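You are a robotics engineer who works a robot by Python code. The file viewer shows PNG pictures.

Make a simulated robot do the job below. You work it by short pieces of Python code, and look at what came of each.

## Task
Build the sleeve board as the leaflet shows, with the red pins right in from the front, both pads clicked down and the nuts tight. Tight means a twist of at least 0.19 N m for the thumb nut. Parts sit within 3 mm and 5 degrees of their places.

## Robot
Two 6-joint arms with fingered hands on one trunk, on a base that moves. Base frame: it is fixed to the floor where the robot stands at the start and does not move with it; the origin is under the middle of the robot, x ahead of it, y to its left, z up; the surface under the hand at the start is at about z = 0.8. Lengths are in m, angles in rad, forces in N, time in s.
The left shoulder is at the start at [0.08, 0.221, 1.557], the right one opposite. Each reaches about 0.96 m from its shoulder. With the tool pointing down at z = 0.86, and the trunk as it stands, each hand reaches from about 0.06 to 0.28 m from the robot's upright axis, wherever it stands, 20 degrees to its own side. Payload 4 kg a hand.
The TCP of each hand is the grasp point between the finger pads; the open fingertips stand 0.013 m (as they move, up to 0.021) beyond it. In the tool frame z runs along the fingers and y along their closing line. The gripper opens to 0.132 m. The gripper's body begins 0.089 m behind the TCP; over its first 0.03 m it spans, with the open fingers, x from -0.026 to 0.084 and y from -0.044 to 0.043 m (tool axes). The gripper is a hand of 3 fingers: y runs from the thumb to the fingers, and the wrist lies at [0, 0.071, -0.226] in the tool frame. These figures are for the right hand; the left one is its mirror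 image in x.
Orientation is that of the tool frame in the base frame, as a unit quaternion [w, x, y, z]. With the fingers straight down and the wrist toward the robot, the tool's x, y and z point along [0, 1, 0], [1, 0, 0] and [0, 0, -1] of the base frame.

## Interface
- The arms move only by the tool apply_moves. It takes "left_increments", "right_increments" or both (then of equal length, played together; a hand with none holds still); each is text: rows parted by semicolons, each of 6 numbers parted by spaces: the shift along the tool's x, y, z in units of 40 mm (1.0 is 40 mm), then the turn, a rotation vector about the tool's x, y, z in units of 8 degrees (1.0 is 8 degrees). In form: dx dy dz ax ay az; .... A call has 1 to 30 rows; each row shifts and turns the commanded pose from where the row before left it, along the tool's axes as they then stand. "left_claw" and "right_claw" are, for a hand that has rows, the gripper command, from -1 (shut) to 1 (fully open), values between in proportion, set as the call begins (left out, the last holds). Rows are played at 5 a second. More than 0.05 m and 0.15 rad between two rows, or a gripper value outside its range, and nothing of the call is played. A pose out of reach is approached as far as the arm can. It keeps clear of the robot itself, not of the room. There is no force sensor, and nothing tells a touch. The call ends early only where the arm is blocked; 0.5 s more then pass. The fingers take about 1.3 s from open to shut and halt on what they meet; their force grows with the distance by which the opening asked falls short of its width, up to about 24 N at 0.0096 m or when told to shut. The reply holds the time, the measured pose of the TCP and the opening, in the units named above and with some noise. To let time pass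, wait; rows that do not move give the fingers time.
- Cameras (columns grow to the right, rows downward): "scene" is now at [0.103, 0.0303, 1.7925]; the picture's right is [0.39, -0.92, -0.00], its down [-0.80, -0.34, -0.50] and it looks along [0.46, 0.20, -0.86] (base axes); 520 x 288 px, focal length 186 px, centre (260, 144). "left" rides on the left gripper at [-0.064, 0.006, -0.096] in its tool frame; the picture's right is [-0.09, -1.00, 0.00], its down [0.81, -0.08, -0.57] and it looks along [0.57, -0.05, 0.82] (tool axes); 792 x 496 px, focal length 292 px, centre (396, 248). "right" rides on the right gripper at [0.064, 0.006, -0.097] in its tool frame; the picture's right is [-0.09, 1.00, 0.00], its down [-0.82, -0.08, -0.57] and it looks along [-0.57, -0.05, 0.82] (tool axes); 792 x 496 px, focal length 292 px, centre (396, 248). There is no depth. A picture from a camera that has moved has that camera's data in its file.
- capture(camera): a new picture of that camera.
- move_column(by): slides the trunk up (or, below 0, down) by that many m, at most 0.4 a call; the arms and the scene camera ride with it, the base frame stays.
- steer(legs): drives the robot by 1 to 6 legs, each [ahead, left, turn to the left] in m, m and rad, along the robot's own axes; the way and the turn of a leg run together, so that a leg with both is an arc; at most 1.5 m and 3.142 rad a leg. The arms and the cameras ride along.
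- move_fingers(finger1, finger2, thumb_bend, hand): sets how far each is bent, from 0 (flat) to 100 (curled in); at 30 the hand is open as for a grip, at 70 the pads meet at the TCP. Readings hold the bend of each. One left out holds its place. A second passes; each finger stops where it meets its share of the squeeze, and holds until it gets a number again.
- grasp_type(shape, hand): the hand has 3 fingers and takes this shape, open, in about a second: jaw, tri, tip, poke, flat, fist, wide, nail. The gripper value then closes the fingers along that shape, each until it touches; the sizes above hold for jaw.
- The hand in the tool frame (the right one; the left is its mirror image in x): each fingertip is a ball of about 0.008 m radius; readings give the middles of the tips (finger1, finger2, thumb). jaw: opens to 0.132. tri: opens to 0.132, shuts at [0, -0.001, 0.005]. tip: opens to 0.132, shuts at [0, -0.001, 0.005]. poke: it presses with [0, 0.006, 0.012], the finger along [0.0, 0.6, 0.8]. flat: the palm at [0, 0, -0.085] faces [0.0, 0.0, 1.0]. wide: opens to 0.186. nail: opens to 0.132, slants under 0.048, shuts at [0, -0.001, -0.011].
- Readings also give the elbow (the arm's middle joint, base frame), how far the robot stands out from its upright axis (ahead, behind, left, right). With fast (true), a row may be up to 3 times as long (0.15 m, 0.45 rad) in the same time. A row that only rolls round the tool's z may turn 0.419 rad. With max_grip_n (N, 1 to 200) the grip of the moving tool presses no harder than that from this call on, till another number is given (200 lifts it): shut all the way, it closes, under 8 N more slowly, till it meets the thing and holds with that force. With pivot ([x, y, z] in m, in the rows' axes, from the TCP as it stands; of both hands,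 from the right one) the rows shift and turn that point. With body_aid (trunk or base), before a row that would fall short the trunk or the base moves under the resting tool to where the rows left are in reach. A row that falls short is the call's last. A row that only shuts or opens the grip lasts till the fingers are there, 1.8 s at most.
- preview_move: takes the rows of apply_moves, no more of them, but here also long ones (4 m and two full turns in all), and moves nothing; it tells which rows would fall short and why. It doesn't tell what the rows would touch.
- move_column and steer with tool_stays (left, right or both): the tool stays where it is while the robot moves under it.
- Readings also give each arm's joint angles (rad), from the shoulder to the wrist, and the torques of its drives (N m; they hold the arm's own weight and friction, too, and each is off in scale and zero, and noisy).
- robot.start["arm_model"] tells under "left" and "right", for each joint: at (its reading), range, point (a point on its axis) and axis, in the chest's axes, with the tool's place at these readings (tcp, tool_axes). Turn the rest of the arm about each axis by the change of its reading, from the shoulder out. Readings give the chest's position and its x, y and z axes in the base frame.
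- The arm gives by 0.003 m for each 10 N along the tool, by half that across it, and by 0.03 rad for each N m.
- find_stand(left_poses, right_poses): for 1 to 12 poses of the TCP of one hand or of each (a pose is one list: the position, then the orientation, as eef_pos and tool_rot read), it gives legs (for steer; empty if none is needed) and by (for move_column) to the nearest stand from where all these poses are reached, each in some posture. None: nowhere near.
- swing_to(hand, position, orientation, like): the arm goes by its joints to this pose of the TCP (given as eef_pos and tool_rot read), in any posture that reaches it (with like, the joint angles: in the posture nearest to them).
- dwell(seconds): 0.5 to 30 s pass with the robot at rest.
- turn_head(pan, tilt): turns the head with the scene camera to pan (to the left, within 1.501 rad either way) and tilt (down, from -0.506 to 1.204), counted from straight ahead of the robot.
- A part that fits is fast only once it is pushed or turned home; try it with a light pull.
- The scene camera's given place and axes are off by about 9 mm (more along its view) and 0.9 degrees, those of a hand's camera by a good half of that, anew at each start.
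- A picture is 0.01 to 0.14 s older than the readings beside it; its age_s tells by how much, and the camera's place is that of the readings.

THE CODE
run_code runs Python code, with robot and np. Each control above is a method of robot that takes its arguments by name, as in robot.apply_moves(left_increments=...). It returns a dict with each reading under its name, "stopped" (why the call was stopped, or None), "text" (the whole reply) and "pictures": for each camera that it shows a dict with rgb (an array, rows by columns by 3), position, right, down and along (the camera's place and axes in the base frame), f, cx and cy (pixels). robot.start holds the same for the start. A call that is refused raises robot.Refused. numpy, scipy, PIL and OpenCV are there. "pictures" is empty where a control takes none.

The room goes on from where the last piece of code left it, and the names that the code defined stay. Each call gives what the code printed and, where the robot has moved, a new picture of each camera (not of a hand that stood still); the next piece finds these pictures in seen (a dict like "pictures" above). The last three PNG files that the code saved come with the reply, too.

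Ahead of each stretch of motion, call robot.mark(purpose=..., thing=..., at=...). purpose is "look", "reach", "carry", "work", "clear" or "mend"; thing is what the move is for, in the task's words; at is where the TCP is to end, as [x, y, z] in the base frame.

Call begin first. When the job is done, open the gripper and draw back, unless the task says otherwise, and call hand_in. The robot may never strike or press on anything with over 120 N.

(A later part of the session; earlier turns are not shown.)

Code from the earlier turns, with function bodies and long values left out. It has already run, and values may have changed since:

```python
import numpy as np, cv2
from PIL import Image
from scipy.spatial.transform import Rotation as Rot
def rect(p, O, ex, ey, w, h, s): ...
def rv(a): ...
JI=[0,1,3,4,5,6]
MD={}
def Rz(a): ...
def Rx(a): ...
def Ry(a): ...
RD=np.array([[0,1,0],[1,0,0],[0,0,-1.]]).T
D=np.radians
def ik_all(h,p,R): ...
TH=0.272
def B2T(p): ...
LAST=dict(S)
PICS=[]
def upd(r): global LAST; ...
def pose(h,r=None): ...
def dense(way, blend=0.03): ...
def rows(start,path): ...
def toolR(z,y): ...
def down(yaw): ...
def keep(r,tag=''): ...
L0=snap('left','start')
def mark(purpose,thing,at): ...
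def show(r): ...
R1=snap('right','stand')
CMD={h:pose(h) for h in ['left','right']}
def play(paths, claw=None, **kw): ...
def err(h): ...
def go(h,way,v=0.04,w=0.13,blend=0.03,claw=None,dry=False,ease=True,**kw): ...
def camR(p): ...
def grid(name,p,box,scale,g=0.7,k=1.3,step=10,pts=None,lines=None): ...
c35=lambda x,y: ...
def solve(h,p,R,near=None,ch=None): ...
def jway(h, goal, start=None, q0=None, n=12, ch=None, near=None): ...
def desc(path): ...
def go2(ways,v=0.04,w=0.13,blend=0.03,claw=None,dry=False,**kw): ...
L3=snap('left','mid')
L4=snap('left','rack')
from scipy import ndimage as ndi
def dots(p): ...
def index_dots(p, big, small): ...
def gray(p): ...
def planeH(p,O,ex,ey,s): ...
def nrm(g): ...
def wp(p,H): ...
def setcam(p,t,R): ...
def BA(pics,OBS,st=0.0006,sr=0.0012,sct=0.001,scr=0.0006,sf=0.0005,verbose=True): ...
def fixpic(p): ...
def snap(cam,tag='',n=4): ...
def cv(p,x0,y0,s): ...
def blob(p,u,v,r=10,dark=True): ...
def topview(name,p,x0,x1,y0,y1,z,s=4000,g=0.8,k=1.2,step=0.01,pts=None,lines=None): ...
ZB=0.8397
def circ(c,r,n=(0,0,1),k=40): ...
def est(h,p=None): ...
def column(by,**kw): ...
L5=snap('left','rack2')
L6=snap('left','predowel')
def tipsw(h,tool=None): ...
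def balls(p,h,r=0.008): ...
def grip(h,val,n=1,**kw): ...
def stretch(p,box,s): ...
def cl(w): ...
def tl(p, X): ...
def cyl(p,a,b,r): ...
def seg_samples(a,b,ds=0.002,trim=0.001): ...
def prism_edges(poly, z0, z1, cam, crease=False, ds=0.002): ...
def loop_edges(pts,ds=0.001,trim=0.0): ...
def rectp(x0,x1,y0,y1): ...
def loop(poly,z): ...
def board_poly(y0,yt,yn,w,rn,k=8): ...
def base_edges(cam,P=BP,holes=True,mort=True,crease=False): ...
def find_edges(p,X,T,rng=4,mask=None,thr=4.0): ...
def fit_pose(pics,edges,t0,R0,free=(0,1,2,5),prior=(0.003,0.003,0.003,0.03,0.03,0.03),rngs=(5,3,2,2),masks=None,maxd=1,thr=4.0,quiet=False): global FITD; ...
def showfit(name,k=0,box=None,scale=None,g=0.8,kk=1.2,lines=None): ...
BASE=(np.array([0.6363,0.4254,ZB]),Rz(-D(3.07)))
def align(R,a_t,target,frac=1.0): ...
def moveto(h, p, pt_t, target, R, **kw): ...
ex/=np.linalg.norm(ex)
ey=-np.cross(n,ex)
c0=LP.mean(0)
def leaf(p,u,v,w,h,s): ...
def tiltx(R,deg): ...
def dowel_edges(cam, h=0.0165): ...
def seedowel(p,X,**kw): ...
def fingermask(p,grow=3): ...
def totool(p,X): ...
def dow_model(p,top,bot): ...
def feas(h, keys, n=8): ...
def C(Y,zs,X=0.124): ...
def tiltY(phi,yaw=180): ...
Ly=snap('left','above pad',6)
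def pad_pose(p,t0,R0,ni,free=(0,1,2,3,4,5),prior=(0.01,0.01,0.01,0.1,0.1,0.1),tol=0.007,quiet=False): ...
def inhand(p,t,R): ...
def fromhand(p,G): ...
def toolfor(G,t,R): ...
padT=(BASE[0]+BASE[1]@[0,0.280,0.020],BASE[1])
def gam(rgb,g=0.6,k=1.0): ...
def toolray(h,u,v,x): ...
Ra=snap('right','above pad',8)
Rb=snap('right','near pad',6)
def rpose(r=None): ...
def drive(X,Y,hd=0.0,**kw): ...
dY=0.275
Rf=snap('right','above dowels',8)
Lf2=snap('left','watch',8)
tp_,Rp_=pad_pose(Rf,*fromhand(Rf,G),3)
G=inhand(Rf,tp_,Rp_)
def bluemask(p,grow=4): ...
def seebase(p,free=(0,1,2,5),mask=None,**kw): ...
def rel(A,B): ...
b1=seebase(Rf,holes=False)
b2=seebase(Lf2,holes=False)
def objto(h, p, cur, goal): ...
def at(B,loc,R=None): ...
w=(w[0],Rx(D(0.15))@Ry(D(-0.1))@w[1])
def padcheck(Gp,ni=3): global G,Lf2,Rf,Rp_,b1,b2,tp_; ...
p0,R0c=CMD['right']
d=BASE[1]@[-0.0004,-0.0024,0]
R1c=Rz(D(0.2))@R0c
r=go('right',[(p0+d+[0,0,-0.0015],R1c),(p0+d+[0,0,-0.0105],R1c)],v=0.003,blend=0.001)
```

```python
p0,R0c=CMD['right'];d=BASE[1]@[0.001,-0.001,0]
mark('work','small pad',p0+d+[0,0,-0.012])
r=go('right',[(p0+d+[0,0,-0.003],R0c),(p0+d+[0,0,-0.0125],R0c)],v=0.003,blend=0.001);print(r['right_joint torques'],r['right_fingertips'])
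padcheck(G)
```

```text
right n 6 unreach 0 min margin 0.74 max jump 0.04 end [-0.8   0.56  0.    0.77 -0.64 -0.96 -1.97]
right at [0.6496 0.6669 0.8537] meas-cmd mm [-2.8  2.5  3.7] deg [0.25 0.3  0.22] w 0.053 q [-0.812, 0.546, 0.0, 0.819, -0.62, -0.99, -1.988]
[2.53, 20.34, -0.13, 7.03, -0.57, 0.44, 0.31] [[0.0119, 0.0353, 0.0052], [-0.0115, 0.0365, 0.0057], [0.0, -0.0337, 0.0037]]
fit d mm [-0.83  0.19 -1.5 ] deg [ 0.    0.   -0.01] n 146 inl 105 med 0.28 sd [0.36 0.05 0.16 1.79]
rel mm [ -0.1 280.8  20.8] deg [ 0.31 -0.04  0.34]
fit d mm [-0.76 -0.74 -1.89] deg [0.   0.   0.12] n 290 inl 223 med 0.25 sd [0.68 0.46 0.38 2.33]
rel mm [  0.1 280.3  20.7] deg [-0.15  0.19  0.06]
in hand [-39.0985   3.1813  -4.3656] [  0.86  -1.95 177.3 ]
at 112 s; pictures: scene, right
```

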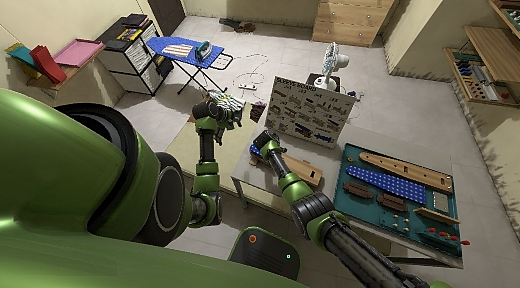

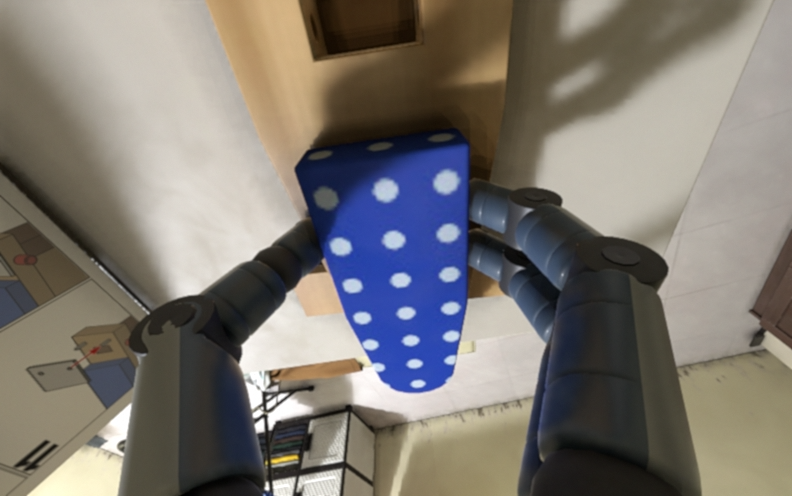

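```python
p0,R0c=CMD['right']
r=go('right',[(p0+[0,0,-0.011],R0c)],v=0.003);print(r['right_joint torques'],r['right_fingertips'])
padcheck(G)
```

```text
right n 6 unreach 0 min margin 0.64 max jump 0.08 end [-0.81  0.6   0.    0.67 -0.67 -0.91 -1.92]
right at [0.6519 0.6669 0.8537] meas-cmd mm [-0.4  2.4 14.7] deg [0.44 0.02 0.3 ] w 0.0538 q [-0.81, 0.565, 0.0, 0.777, -0.628, -0.969, -1.974]
[1.54, 8.21, 0.23, 1.01, 1.1, 1.17, 1.03] [[0.0121, 0.0359, 0.0035], [-0.0123, 0.0373, 0.0051], [0.0003, -0.032, 0.0021]]
fit d mm [-0.   -0.16 -0.64] deg [0.   0.   0.05] n 140 inl 111 med 0.2 sd [0.37 0.05 0.16 1.84]
rel mm [ -0.3 280.8  20.6] deg [ 0.24 -0.22  0.35]
fit d mm [-0.06 -0.08 -1.51] deg [0.   0.   0.15] n 282 inl 238 med 0.22 sd [0.67 0.44 0.39 2.33]
rel mm [  0.1 280.4  20.7] deg [-0.14  0.14  0.18]
in hand [-38.9011   4.6992  -5.4892] [  1.01  -1.75 177.3 ]
at 114 s; pictures: scene
```

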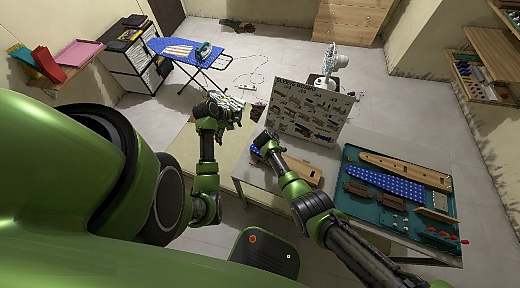

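```python
p0,R0c=CMD['right']
r=go('right',[(p0+[0,0,0.0175],R0c)],v=0.005);print(r['right_joint torques'],r['right_fingertips'])
padcheck(G)
grid('a.png',Lf2,(400,200,540,400),6,step=20,g=0.7,k=1.3)
```

```text
right n 6 unreach 0 min margin 0.61 max jump 0.13 end [-0.8   0.58  0.    0.75 -0.64 -0.96 -1.97]
right at [0.6508 0.6656 0.8563] meas-cmd mm [-1.6  1.2 -0.2] deg [0.12 0.49 0.22] w 0.0533 q [-0.812, 0.539, 0.0, 0.836, -0.613, -1.0, -1.997]
[1.5, 26.19, 0.04, 11.06, -0.9, 0.18, 0.21] [[0.0125, 0.035, 0.0046], [-0.0123, 0.036, 0.0052], [0.0003, -0.0334, 0.0023]]
fit d mm [ 0.66 -0.84  0.08] deg [0.   0.   0.13] n 145 inl 106 med 0.27 sd [0.36 0.05 0.16 1.8 ]
rel mm [ -0.2 280.8  20.7] deg [ 0.17 -0.15  0.27]
fit d mm [-1.03 -0.47 -1.07] deg [0.   0.   0.07] n 288 inl 247 med 0.27 sd [0.79 0.46 0.38 2.68]
rel mm [  0.2 280.1  20.6] deg [-0.18  0.22  0.17]
in hand [-39.1513   3.3771  -3.7646] [  0.82  -2.36 177.29]
at 115 s; pictures: scene, a.png
```

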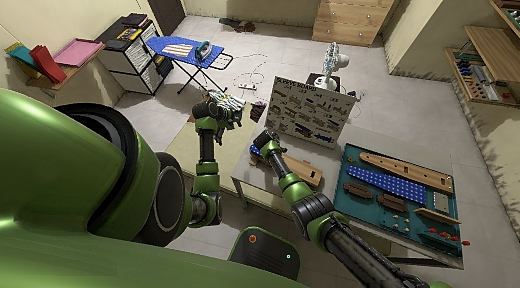

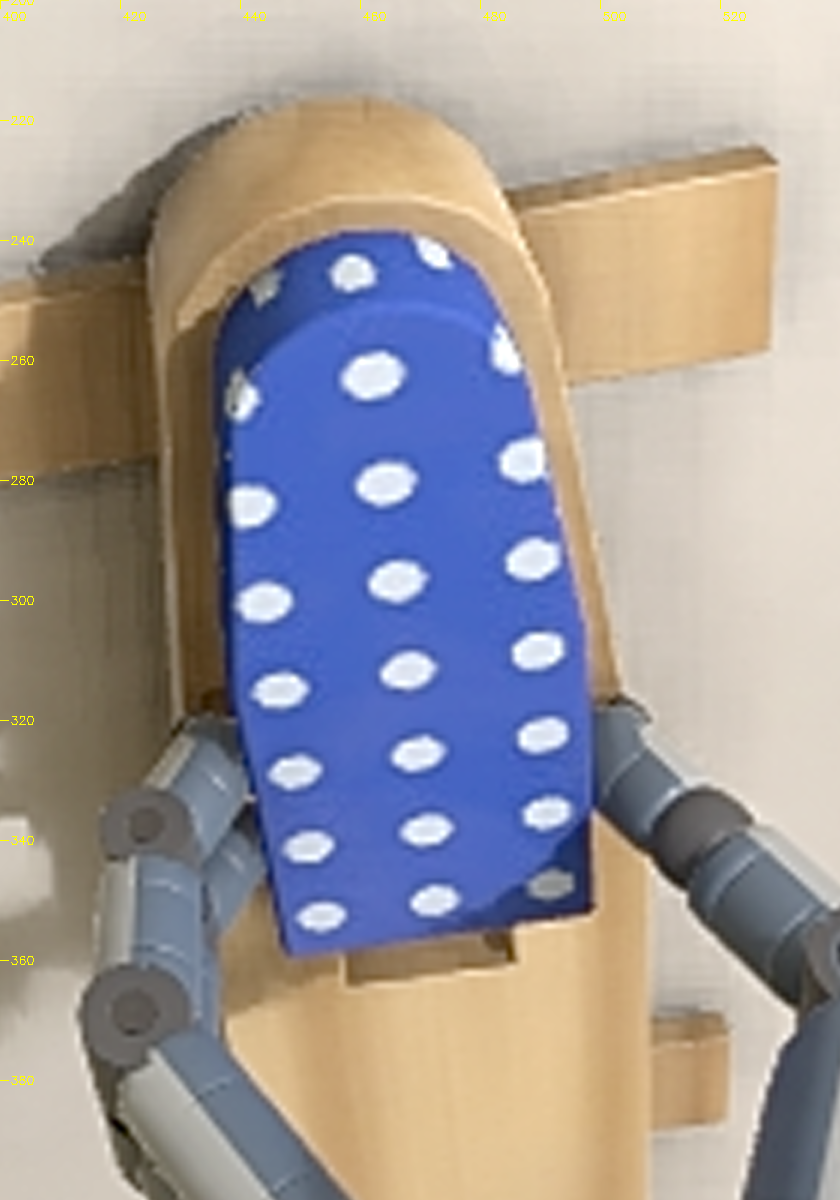

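```python
p0,R0c=CMD['right']
r=go('right',[(p0+[0,0,0.003],R0c)],v=0.002);print(r['right_joint torques'],r['right_fingertips'])
padcheck(G);print(tp_,b1[0],b2[0])
grid('a.png',Lf2,(400,200,540,400),6,step=20,g=0.7,k=1.3)
```

```text
right n 2 unreach 0 min margin 0.78 max jump 0.02 end [-0.81  0.55  0.    0.83 -0.63 -0.99 -1.99]
right at [0.6498 0.6658 0.8573] meas-cmd mm [-2.6  1.4 -2.2] deg [0.12 0.49 0.22] w 0.053 q [-0.813, 0.536, 0.0, 0.852, -0.609, -1.011, -2.005]
[1.48, 30.41, -0.13, 13.43, -0.53, 0.72, 0.44] [[0.0125, 0.035, 0.0046], [-0.0123, 0.036, 0.0052], [0.0003, -0.0334, 0.0023]]
fit d mm [-0.25 -0.7   0.36] deg [0.   0.   0.16] n 132 inl 86 med 0.36 sd [0.7  0.07 0.18 3.61]
rel mm [ -0.1 280.3  22.2] deg [ 0.97 -0.16  0.26]
fit d mm [ 0.74 -2.27 -0.42] deg [0.   0.   0.22] n 288 inl 215 med 0.42 sd [0.54 0.62 0.6  2.  ]
rel mm [ -0.2 280.9  22.4] deg [0.62 0.12 0.18]
in hand [-38.8661   3.4232  -4.0639] [ -0.45  -2.29 177.17]
[0.6502 0.7046 0.8622] [0.6361 0.4247 0.8401] [0.637  0.4231 0.8393]
at 116 s; pictures: scene, right, a.png
```

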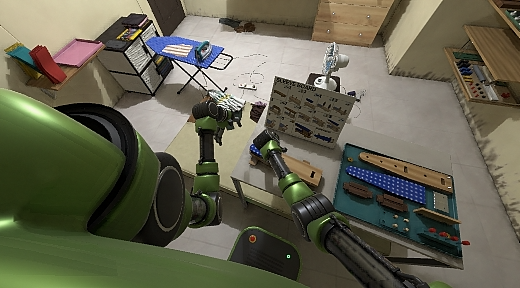

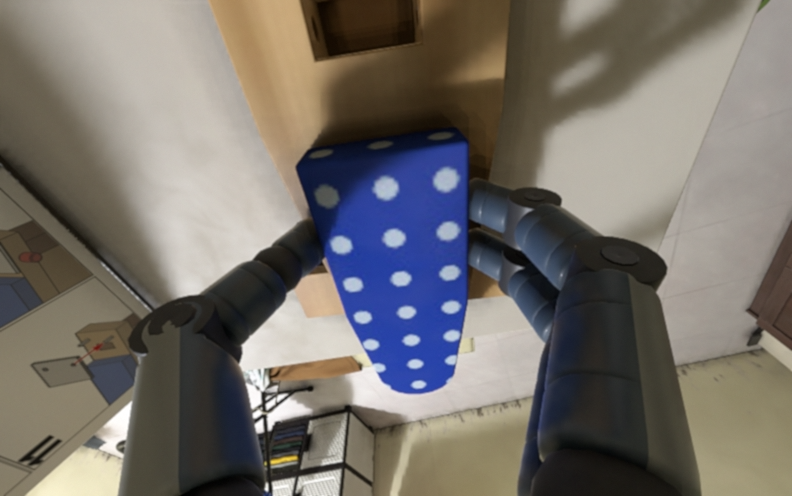

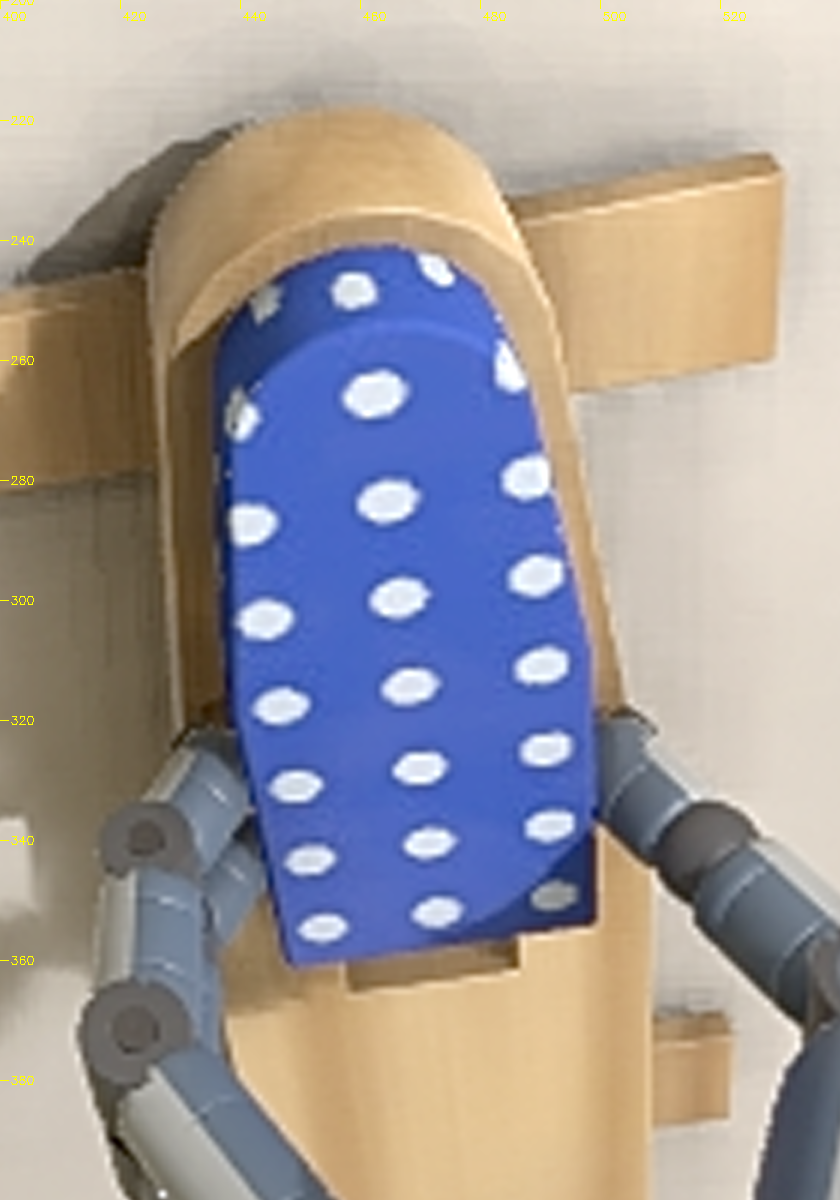

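```python
p0,R0c=CMD['right']
mark('clear','small pad',p0+[0,-0.06,0.08])
r=go('right',[(p0+[0,0,-0.006],R0c)],v=0.003)
r=play({'right':[CMD['right']]*3},{'right':cl(0.07)})
r=go('right',[(p0+[0,0,0.03],R0c),(p0+[0,-0.08,0.07],R0c)],v=0.03,blend=0.02)
Rg_=snap('right','after pad',6);Lg_=snap('left','after pad',6)
b1=seebase(Rg_,holes=False);b2=seebase(Lg_,holes=False);print(b1[0],b2[0]);rel(pad_pose(Lg_,*at(BASE,[0,0.28,0.02]),3),b2);rel(pad_pose(Rg_,*at(BASE,[0,0.28,0.02]),3),b1)
grid('a.png',Ra,(70,40,290,260),5,step=10,g=0.7,k=1.3)
grid('b.png',Rb,(40,60,280,260),5,step=10,g=0.7,k=1.3)
```

```text
right n 2 unreach 0 min margin 0.75 max jump 0.05 end [-0.81  0.56  0.    0.79 -0.64 -0.97 -1.97]
right at [0.6495 0.6671 0.8556] meas-cmd mm [-2.9  2.7  2.1] deg [0.21 0.55 0.38] w 0.0531 q [-0.813, 0.541, 0.0, 0.833, -0.613, -0.997, -1.995]
right n 6 unreach 0 min margin 0.71 max jump 0.15 end [-0.69  0.33  0.    1.37 -0.49 -1.21 -2.29]
right at [0.6495 0.5854 0.929 ] meas-cmd mm [-2.9  1.  -0.5] deg [0.18 0.39 0.22] w 0.0696 q [-0.702, 0.323, 0.0, 1.391, -0.482, -1.232, -2.297]
fit d mm [-0.12  0.67 -1.04] deg [0.   0.   0.37] n 332 inl 272 med 0.21 sd [0.17 0.15 0.24 1.04]
fit d mm [ 0.03 -0.6  -2.18] deg [0.   0.   0.19] n 362 inl 315 med 0.22 sd [0.37 0.42 0.35 1.44]
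[0.6362 0.4261 0.8387] [0.6363 0.4248 0.8375]
pad n 16 med 0.04 t [0.6506 0.7053 0.8588] rot deg [-0.06  0.04 -2.58]
rel mm [  0.2 280.8  21.3] deg [-0.06  0.03  0.3 ]
pad n 15 med 0.05 t [0.6494 0.7055 0.8594] rot deg [ 0.12  0.01 -2.47]
rel mm [  0.1 279.8  20.8] deg [0.12 0.01 0.22]
at 121 s; pictures: scene, right, a.png, b.png
```

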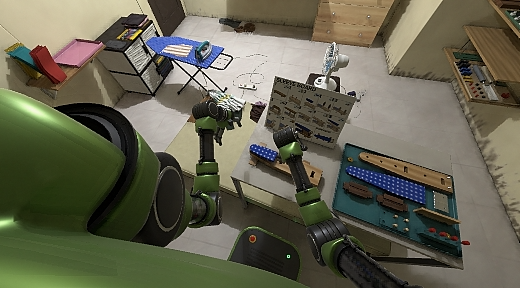

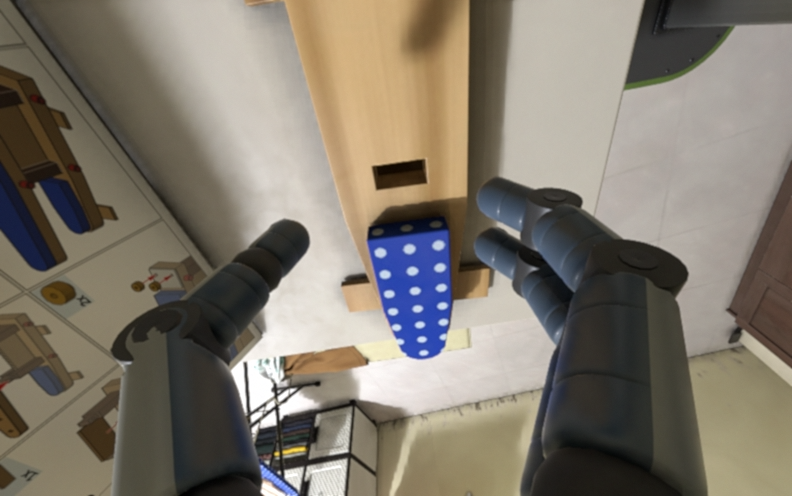

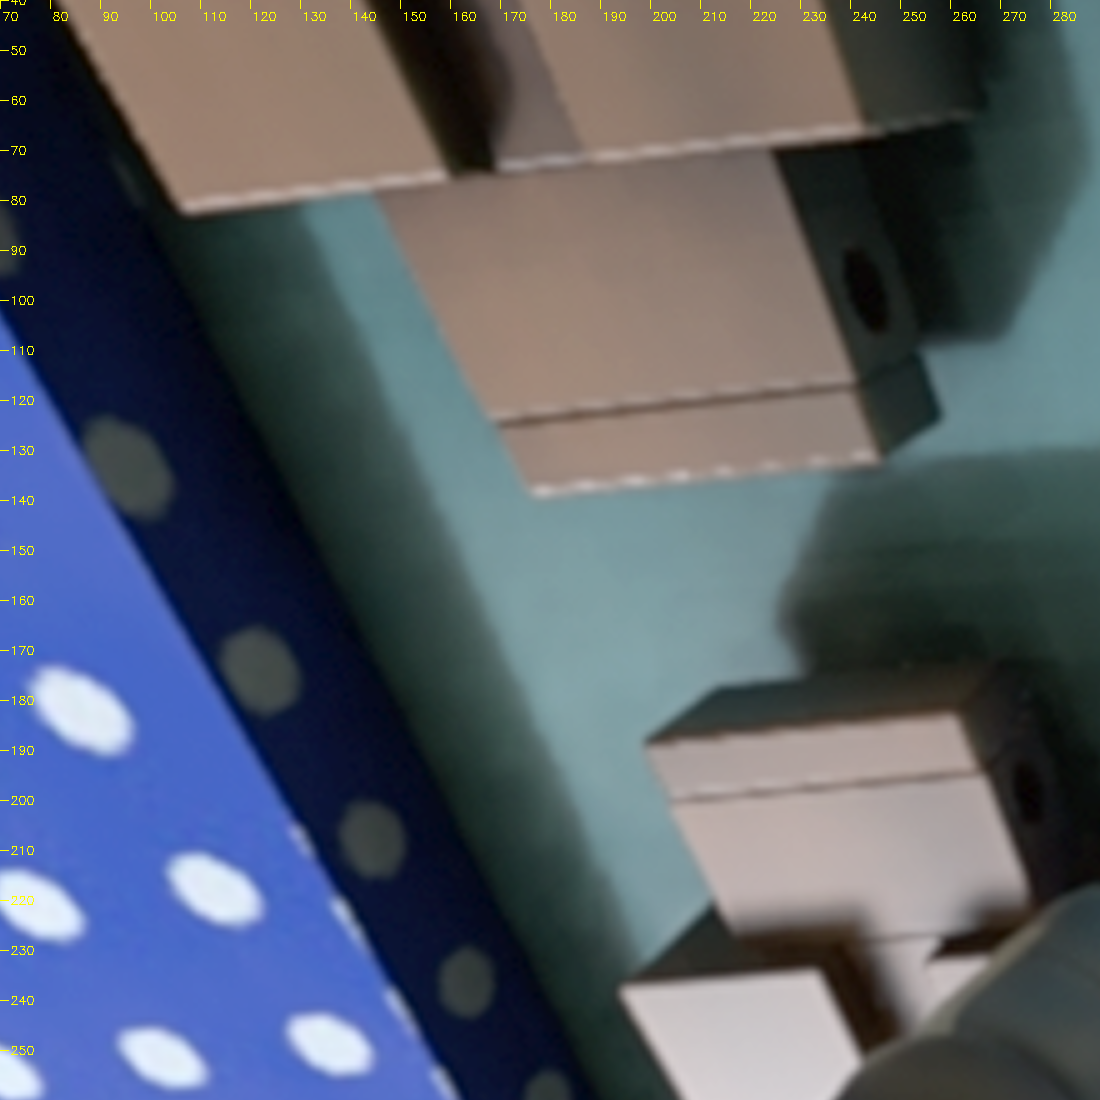

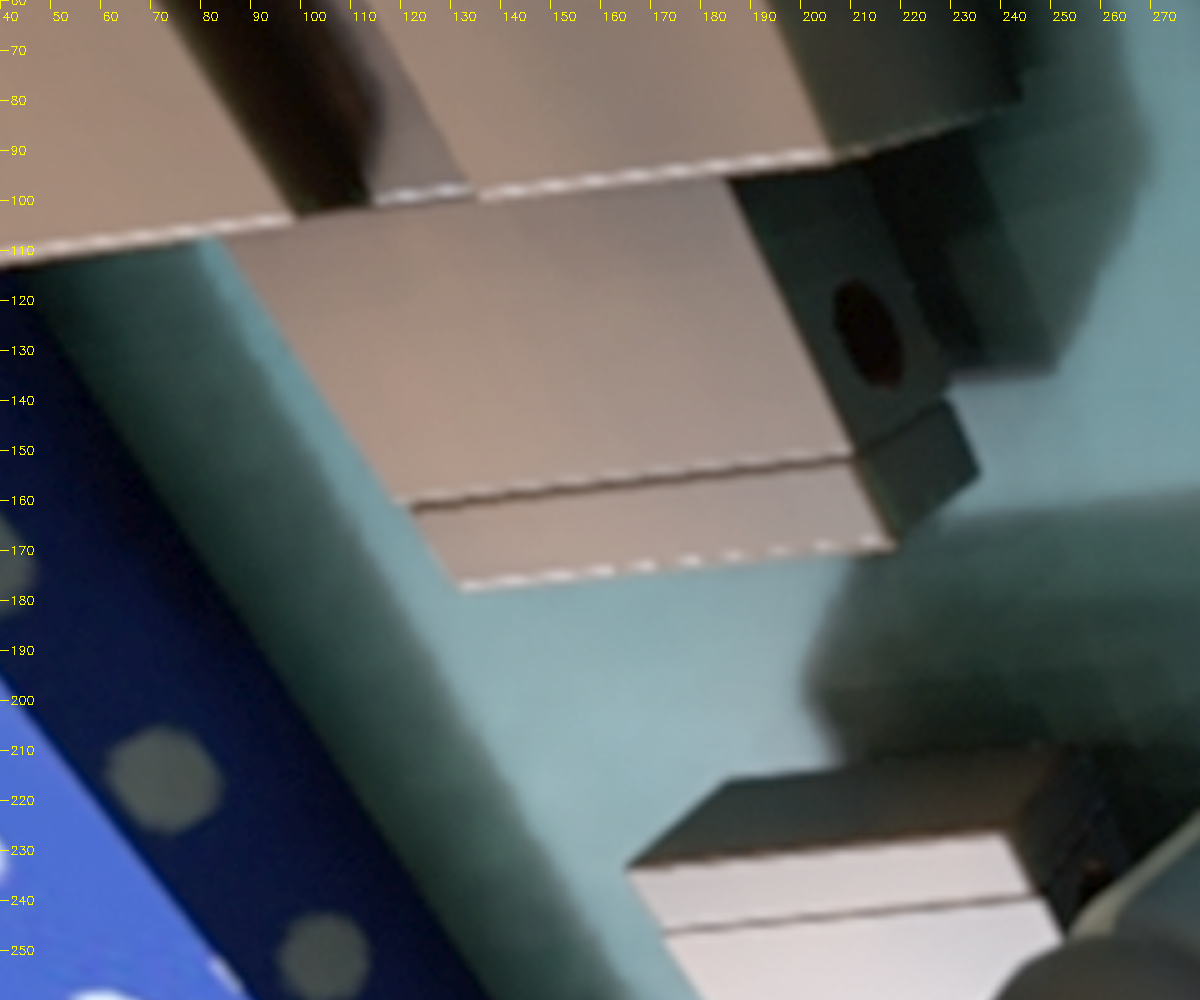

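```python
def box_edges(b,ds=0.002,trim=0.001):
    lo,hi=np.array(b[0],float),np.array(b[1],float);out=[]
    for ax in range(3):
        o=[i for i in range(3) if i!=ax]
        for s0 in (0,1):
            for s1 in (0,1):
                a=np.zeros(3);a[o[0]]=(lo,hi)[s0][o[0]];a[o[1]]=(lo,hi)[s1][o[1]];c=a.copy();a[ax]=lo[ax];c[ax]=hi[ax]
                out+=seg_samples(a,c,ds,trim)
    return out
def occluded(X,cam,boxes,eps=0.0002):
    d=cam-X;occ=np.zeros(len(X),bool)
    for lo,hi in boxes:
        lo=np.array(lo)+eps;hi=np.array(hi)-eps
        with np.errstate(divide='ignore',invalid='ignore'):
            t0=(lo-X)/d;t1=(hi-X)/d
        tn=np.minimum(t0,t1).max(1);tf=np.maximum(t0,t1).min(1);occ|=(tn<tf)&(tf>0)&(tn<1)
    return occ
def model_edges(e,boxes):
    X=np.array([a for a,b in e])
    def f(cam):
        o=occluded(X,cam,boxes);return [x for x,k in zip(e,o) if not k]
    return f
# post frame: x width, y along, z toward the groove; origin at the centre
def post_model(w=0.028,l=0.042,t=0.014,tw=0.017,tt=0.008,tl_=0.019,tip=0.025,st=0.0006,gw=0.006):
    body=((-w,-l,-t),(w,l,tt));r1=((-w,-l,tt-0.001),(-gw,l,t));r2=((gw,-l,tt-0.001),(w,l,t))
    ten=((-tw,-l-tl_,-tt),(tw,l+tl_,tt));tp=((-tw+st,-l-tip,-tt+st),(tw-st,l+tip,tt-st))
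    e=[x for x in box_edges(((-w,-l,-t),(w,l,t))) if not (x[0][2]>0 and abs(x[0][0])<gw+0.001)]
    for s in (1,-1): e+=seg_samples([s*gw,-l,t],[s*gw,l,t])
    e+=[x for x in box_edges(ten) if l+0.001<abs(x[0][1])<l+tl_-0.0005]
    e+=[x for x in box_edges(tp,0.0015,0.0007) if abs(x[0][1])>l+tl_+0.0007]
    return e,[body,r1,r2,ten,tp]
PE,PB=post_model();post_edges=model_edges(PE,PB)
nomask=lambda p:np.zeros(p['rgb'].shape[:2],bool)
PBp=fit_pose([L0,L4,L5,L6,Ra],post_edges,[0.6533,0.0413,0.8178],Rz(0.018));showfit('a.png',2);showfit('b.png',4);print(PBp[0])
PAp=fit_pose([L0,L3,R1,Ly,Ra],post_edges,[0.652,0.2,0.8178],Rz(0.018));showfit('c.png',0);print(PAp[0])
for p in (L0,L4,L5,L6): fit_pose([p],post_edges,*PBp)
```

```text
fit d mm [-0.35  0.32  0.21] deg [ 0.    0.   -0.19] n 1278 inl 840 med 0.47 sd [0.04 0.04 0.09 1.01]
[0.6529 0.0416 0.818 ]
fit d mm [-0.05 -0.1   0.39] deg [ 0.    0.   -0.19] n 1098 inl 663 med 0.5 sd [0.07 0.11 0.16 1.47]
[0.6519 0.1999 0.8182]
fit d mm [ 0.18 -0.4  -0.32] deg [0.   0.   0.09] n 389 inl 358 med 0.31 sd [0.14 0.1  0.56 1.91]
fit d mm [-0.01  0.2   0.47] deg [0.   0.   0.18] n 292 inl 230 med 0.31 sd [0.08 0.12 0.42 2.08]
fit d mm [-0.43  0.53  0.36] deg [ 0.    0.   -0.08] n 262 inl 179 med 0.38 sd [0.09 0.1  0.25 2.09]
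fit d mm [ 0.45 -0.1  -0.2 ] deg [0.   0.   0.06] n 226 inl 134 med 0.39 sd [0.07 0.07 0.12 1.87]
at 121 s; pictures: a.png, b.png, c.png
```

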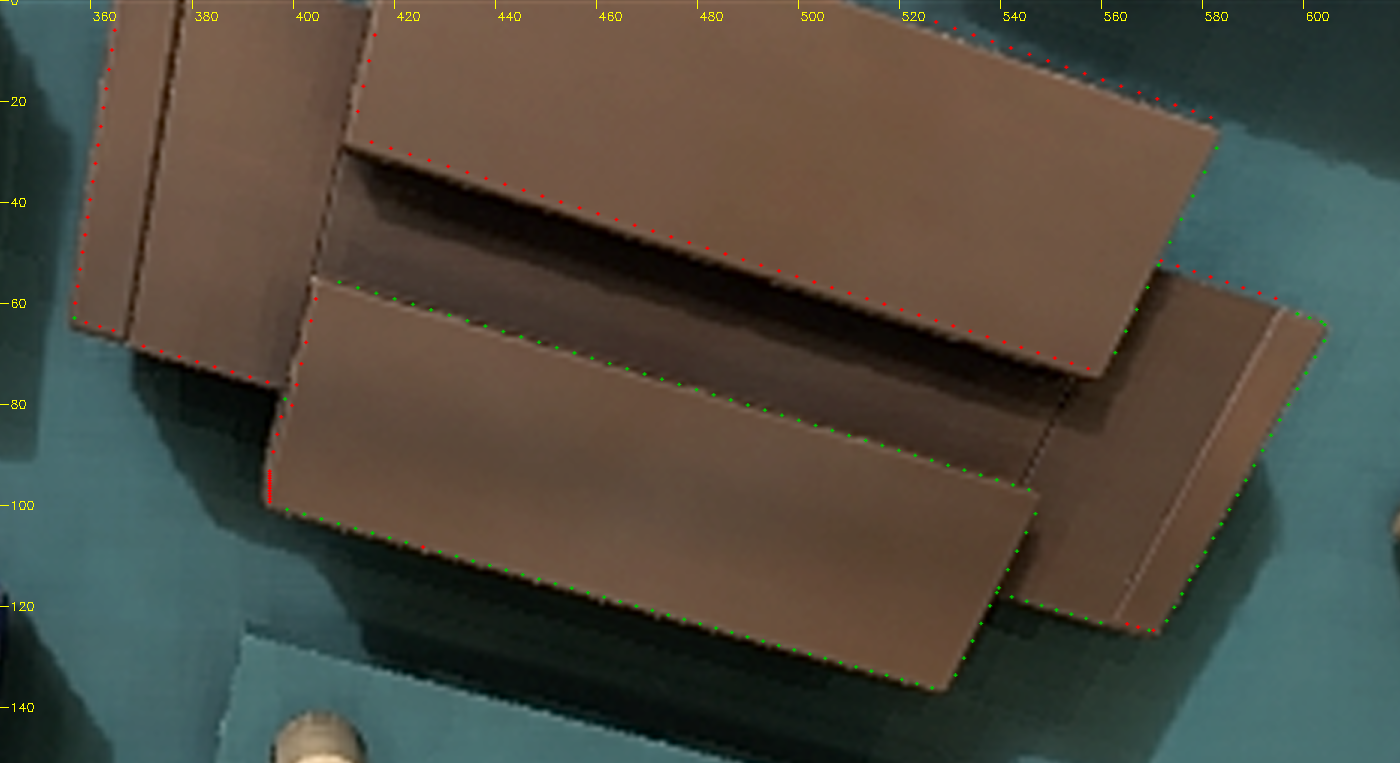

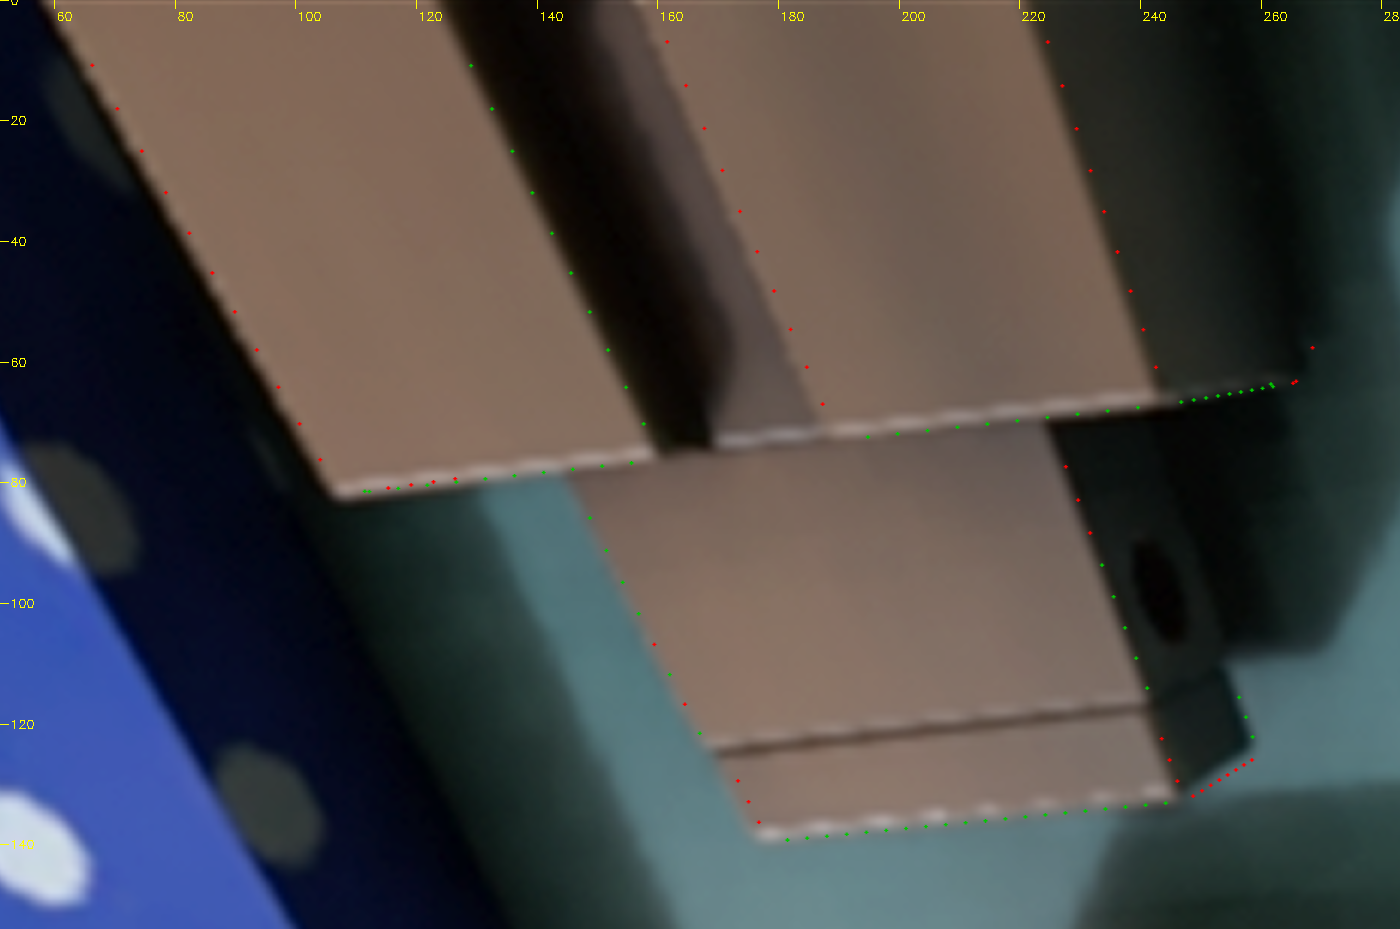

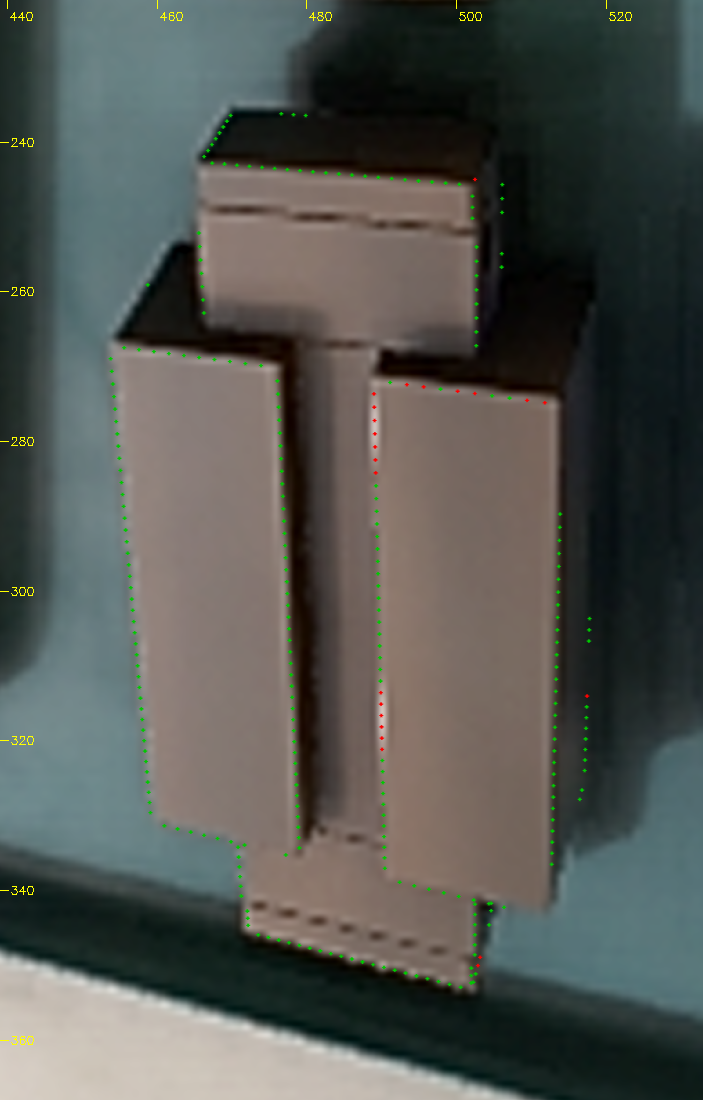

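```python
BASE=(np.array([0.6362,0.4256,ZB]),Rz(-D(2.78)))
def post_grasp(beta,sg,along,zb):
    R=tiltY(-sg*beta);return (np.array([0,sg*along,zb])-R@np.array([0,0,0.005]),R)   # tool in post frame
def mul(A,B): return (A[0]+A[1]@B[0],A[1]@B[1])
def inv(A): return (-A[1].T@A[0],A[1].T)
GB=post_grasp(29,1,0.024,0.0045)
gB=mul(PBp,GB);postL=at(BASE,[0,0.17,0.042],Rx(D(90)));pB=mul(postL,GB)
for Y in (0.2,0.22,0.24,0.26,0.28):
    c=C(Y,1.49);print(Y,feas('right',[(gB[0],gB[1],c),(gB[0]+[0,0,0.08],gB[1],c),(pB[0]+[0,0,0.06],pB[1],c),(pB[0],pB[1],c)]))
```

```text
0.2 (-9, None, None, 0)
0.22 (-1, array([-0.44,  0.14,  0.  ,  1.24, -0.81, -0.98, -2.58]), array([-0.83,  0.63,  0.  ,  0.45,  0.55,  0.13, -2.43]), np.float64(1.28))
0.24 (-1, array([-0.39,  0.12,  0.  ,  1.27, -0.79, -0.96, -2.62]), array([-0.8 ,  0.53,  0.  ,  0.64,  1.  ,  0.05, -2.9 ]), np.float64(1.34))
0.26 (np.float64(0.14712327647075218), array([-0.35,  0.1 ,  0.  ,  1.3 , -0.78, -0.93, -2.67]), array([-0.77,  0.46,  0.  ,  0.76, -0.61, -0.03, -1.3 ]), np.float64(0.5))
0.28 (np.float64(0.10351813972626722), array([-0.3 ,  0.08,  0.  ,  1.32, -0.76, -0.9 , -2.71]), array([-0.74,  0.4 ,  0.  ,  0.85,  0.18, -0.06, -2.1 ]), np.float64(0.21))
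at 121 s; pictures: none, as the robot has not moved
```

```python
def feas(h,keys,sing=0.2):
    seq=[]
    for (p0,R0,c0),(p1,R1,c1) in zip(keys[:-1],keys[1:]):
        w=Rot.from_matrix(R0.T@R1).as_rotvec();k=max(2,int(max(np.linalg.norm((p1-c1)-(p0-c0))/0.05,np.linalg.norm(w)/0.15)))
        for t in np.arange(k)/k: seq.append((p0+(p1-p0)*t-(c0+(c1-c0)*t),R0@rv(w*t)))
    seq.append((keys[-1][0]-keys[-1][2],keys[-1][1]))
    sols=[[s for s in ik_all(h,p,R) if s[0][3]>0] for p,R in seq]
    if any(not s for s in sols): return (-9,None,None,0)
    best=(-9,None,None,0)
    for q,g in sols[0]:
        q0=q;mm=min(g,q[3]-0.35,abs(q[5])-sing);mj=0
        for so in sols[1:]:
            qq,gg=min(so,key=lambda s:np.abs(s[0]-q).sum());mj=max(mj,np.abs(qq-q).max());q=qq;mm=min(mm,gg,q[3]-0.35,abs(q[5])-sing)
        if mj>0.7: mm=min(mm,-1)
        if mm>best[0]: best=(round(float(mm),2),q0.round(2),q.round(2),round(float(mj),2))
    return best
def scan(f,Ys,zss):
    print('     ',' '.join('%6.2f'%y for y in Ys))
    for zs in zss:
        print('%5.2f'%zs,' '.join(('%5.2f%s'%(b[0],'n' if b[1][5]<0 else 'p') if b[0]>-0.2 else '   .  ') for b in [f(Y,zs) for Y in Ys]))
Ys=np.arange(0.1,0.56,0.04);zss=[1.34,1.38,1.42,1.46,1.49,1.53]
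for nm,P_ in (('B',PBp),('A',PAp)):
    g_=mul(P_,GB);print(nm,'-> left')
    scan(lambda Y,zs:feas('right',[(g_[0],g_[1],C(Y,zs)),(g_[0]+[0,0,0.08],g_[1],C(Y,zs)),(pB[0]+[0,0,0.06],pB[1],C(Y,zs)),(pB[0],pB[1],C(Y,zs))]),Ys,zss)
print('place left only');scan(lambda Y,zs:feas('right',[(pB[0]+[0,0,0.06],pB[1],C(Y,zs)),(pB[0],pB[1],C(Y,zs))]),Ys,zss)
GA=post_grasp(38,-1,0.027,0.003);postR=at(BASE,[0,0,0.042],Rx(D(-90)));pA=mul(postR,GA)
print('place right only');scan(lambda Y,zs:feas('right',[(pA[0]+[0,0,0.06],pA[1],C(Y,zs)),(pA[0],pA[1],C(Y,zs))]),Ys+0.1,zss)
for nm,P_ in (('B',PBp),('A',PAp)):
    g_=mul(P_,GA);print(nm,'pick for right');scan(lambda Y,zs:feas('right',[(g_[0],g_[1],C(Y,zs)),(g_[0]+[0,0,0.08],g_[1],C(Y,zs))]),Ys-0.25,zss)
```

```text
B -> left
        0.10   0.14   0.18   0.22   0.26   0.30   0.34   0.38   0.42   0.46   0.50   0.54
 1.34  0.08n  0.08n  0.02n -0.05n -0.12n    .      .      .      .      .      .      .  
 1.38    .    0.05n  0.09n  0.02n -0.05n -0.13n    .      .      .      .      .      .  
 1.42    .      .   -0.01n  0.04n  0.02n -0.07n    .      .      .      .      .      .  
 1.46    .      .      .   -0.10n -0.05n  0.00n -0.09n    .      .      .      .      .  
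 1.49    .      .      .      .   -0.17n -0.10n -0.04n    .      .      .      .      .  
 1.53    .      .      .      .      .      .      .      .      .      .      .      .  
A -> left
        0.10   0.14   0.18   0.22   0.26   0.30   0.34   0.38   0.42   0.46   0.50   0.54
 1.34  0.08n  0.18n  0.24n  0.21n  0.15n  0.08n  0.02n -0.05n -0.12n    .      .      .  
 1.38    .    0.05n  0.12n  0.17n  0.22n  0.15n  0.09n  0.02n -0.06n -0.14n    .      .  
 1.42    .      .   -0.01n  0.04n  0.09n  0.13n  0.16n  0.09n  0.01n -0.07n    .      .  
 1.46    .      .      .   -0.10n -0.05n  0.00n  0.05n  0.11n  0.08n -0.00n -0.10n    .  
 1.49    .      .      .      .   -0.17n -0.10n -0.04n  0.03n  0.08n -0.04n -0.13n    .  
 1.53    .      .      .      .      .      .      .      .      .      .      .      .  
place left only
        0.10   0.14   0.18   0.22   0.26   0.30   0.34   0.38   0.42   0.46   0.50   0.54
 1.34  0.08p  0.18n  0.24n  0.29n  0.33n  0.37n  0.40n  0.44n  0.48n  0.52n  0.44n  0.35p
 1.38    .    0.05n  0.12n  0.17n  0.22n  0.25n  0.29n  0.33n  0.37n  0.42n  0.34n  0.40p
 1.42    .      .   -0.01n  0.04n  0.09n  0.13n  0.17n  0.22n  0.27n  0.33n  0.37p  0.47p
 1.46    .      .      .   -0.10n -0.05n  0.00n  0.05n  0.11n  0.17p  0.24p  0.32p  0.41p
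 1.49    .      .      .      .   -0.17n -0.10n -0.04p  0.03p  0.11p  0.19p  0.27p  0.36p
 1.53    .      .      .      .      .      .      .   -0.03p  0.05p  0.13p  0.23p  0.32p
place right only
        0.20   0.24   0.28   0.32   0.36   0.40   0.44   0.48   0.52   0.56   0.60   0.64
 1.34    .      .      .    0.23n  0.22p  0.22p  0.24p  0.26p  0.30p  0.34p  0.38p  0.43p
 1.38    .      .      .    0.05n  0.27n  0.27p  0.29p  0.31p  0.35p  0.39p  0.44p  0.49p
 1.42    .      .      .      .    0.22n  0.32p  0.34p  0.36p  0.40p  0.44p  0.49p  0.55p
 1.46    .      .      .      .      .    0.27p  0.39p  0.42p  0.45p  0.50p  0.55p  0.61p
 1.49    .      .      .      .      .      .    0.34p  0.46p  0.49p  0.54p  0.59p  0.66p
 1.53    .      .      .      .      .      .      .    0.28p  0.49p  0.60p  0.65p  0.71p
B pick for right
       -0.15  -0.11  -0.07  -0.03   0.01   0.05   0.09   0.13   0.17   0.21   0.25   0.29
 1.34  0.62n  0.53n  0.43n  0.32n  0.21n  0.17p  0.25p  0.31p  0.38p  0.43p  0.48p  0.51p
 1.38  0.51n  0.50n  0.39n  0.27n  0.15n  0.19p  0.27p  0.34p  0.40p  0.45p  0.50p  0.53p
 1.42  0.38n  0.42n  0.33n  0.20n  0.14p  0.23p  0.30p  0.37p  0.43p  0.47p  0.52p  0.55p
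 1.46  0.26n  0.29n  0.25n  0.11n  0.18p  0.27p  0.34p  0.41p  0.46p  0.51p  0.54p  0.57p
 1.49  0.15n  0.19n  0.17n  0.13p  0.22p  0.31p  0.38p  0.45p  0.50p  0.54p  0.57p  0.60p
 1.53 -0.02n  0.05n  0.09p  0.18p  0.26p  0.33p  0.41p  0.49p  0.56p  0.59p  0.61p  0.52p
A pick for right
       -0.15  -0.11  -0.07  -0.03   0.01   0.05   0.09   0.13   0.17   0.21   0.25   0.29
 1.34  0.49n  0.54n  0.57n  0.60n  0.62n  0.53n  0.42n  0.32n  0.21n  0.17p  0.25p  0.32p
 1.38  0.37n  0.41n  0.45n  0.48n  0.51n  0.50n  0.38n  0.26n  0.15n  0.20p  0.27p  0.34p
 1.42  0.22n  0.28n  0.32n  0.36n  0.39n  0.42n  0.33n  0.20n  0.15p  0.23p  0.30p  0.37p
 1.46 -0.03n  0.12n  0.18n  0.22n  0.26n  0.30n  0.25n  0.10n  0.19p  0.27p  0.34p  0.41p
 1.49    .   -0.07n  0.04n  0.10n  0.15n  0.20n  0.16n  0.13p  0.23p  0.31p  0.39p  0.45p
 1.53    .      .      .   -0.11n -0.02n  0.05n  0.09p  0.19p  0.26p  0.34p  0.42p  0.50p
at 121 s; pictures: none, as the robot has not moved
```

```python
import inspect
print(list(PICS.keys()) if isinstance(PICS,dict) else len(PICS))
print(MD['right']['rng'], JI)
print(LAST['right_joint angles'],LAST['left_joint angles'])
ps=snap('scene','s6',3);pl=snap('left','l6',3);pr=snap('right','r6',3)
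Image.fromarray(cv2.resize(ps['rgb'],None,fx=2.5,fy=2.5,interpolation=cv2.INTER_CUBIC)).save('a.png')
Image.fromarray(pl['rgb']).save('b.png');Image.fromarray(pr['rgb']).save('c.png')
```

```text
76
[[-1.8675  1.8675]
 [-1.1519  2.1642]
 [ 0.      0.    ]
 [ 0.0349  2.5656]
 [-2.8623  2.8623]
 [-2.0071  2.0071]
 [-3.002   3.002 ]] [0, 1, 3, 4, 5, 6]
[-0.702, 0.323, 0.0, 1.391, -0.482, -1.232, -2.297] [0.49, 0.068, 0.0, 1.845, 0.51, -1.424, 2.351]
at 121 s; pictures: a.png, b.png, c.png
```

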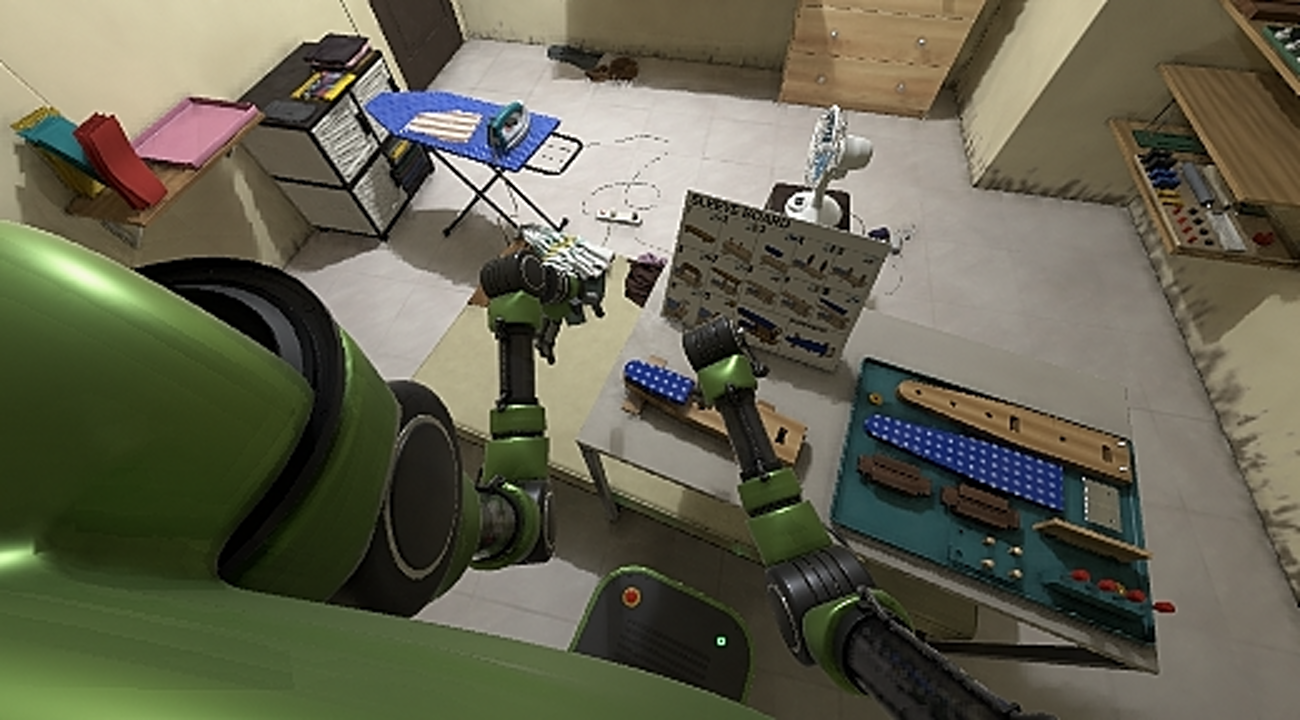

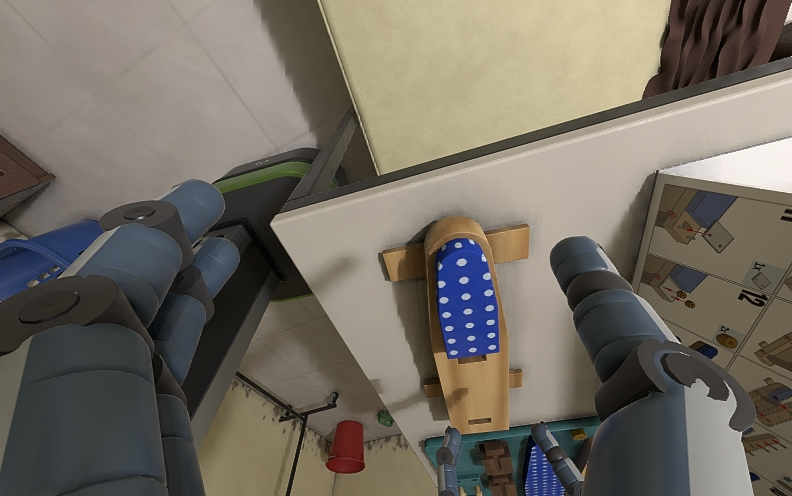

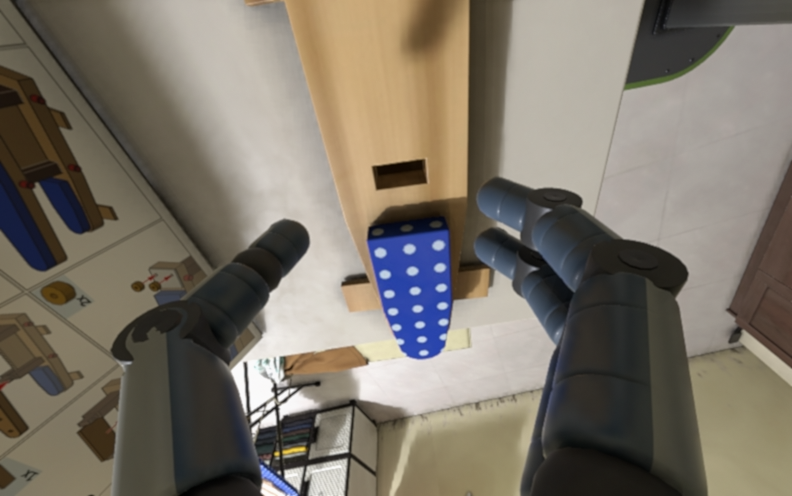

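```python
n=np.cross(ex,ey)
p=PICS[6]
Image.fromarray(p['rgb']).save('a.png')
im=gam(rect(p,c0-ex*0.235-ey*0.15,ex,ey,0.46,0.30,3600),0.7,1.6)
Image.fromarray(im).save('b.png');print(im.shape)
```

```text
(1080, 1656, 3)
at 121 s; pictures: a.png, b.png
```

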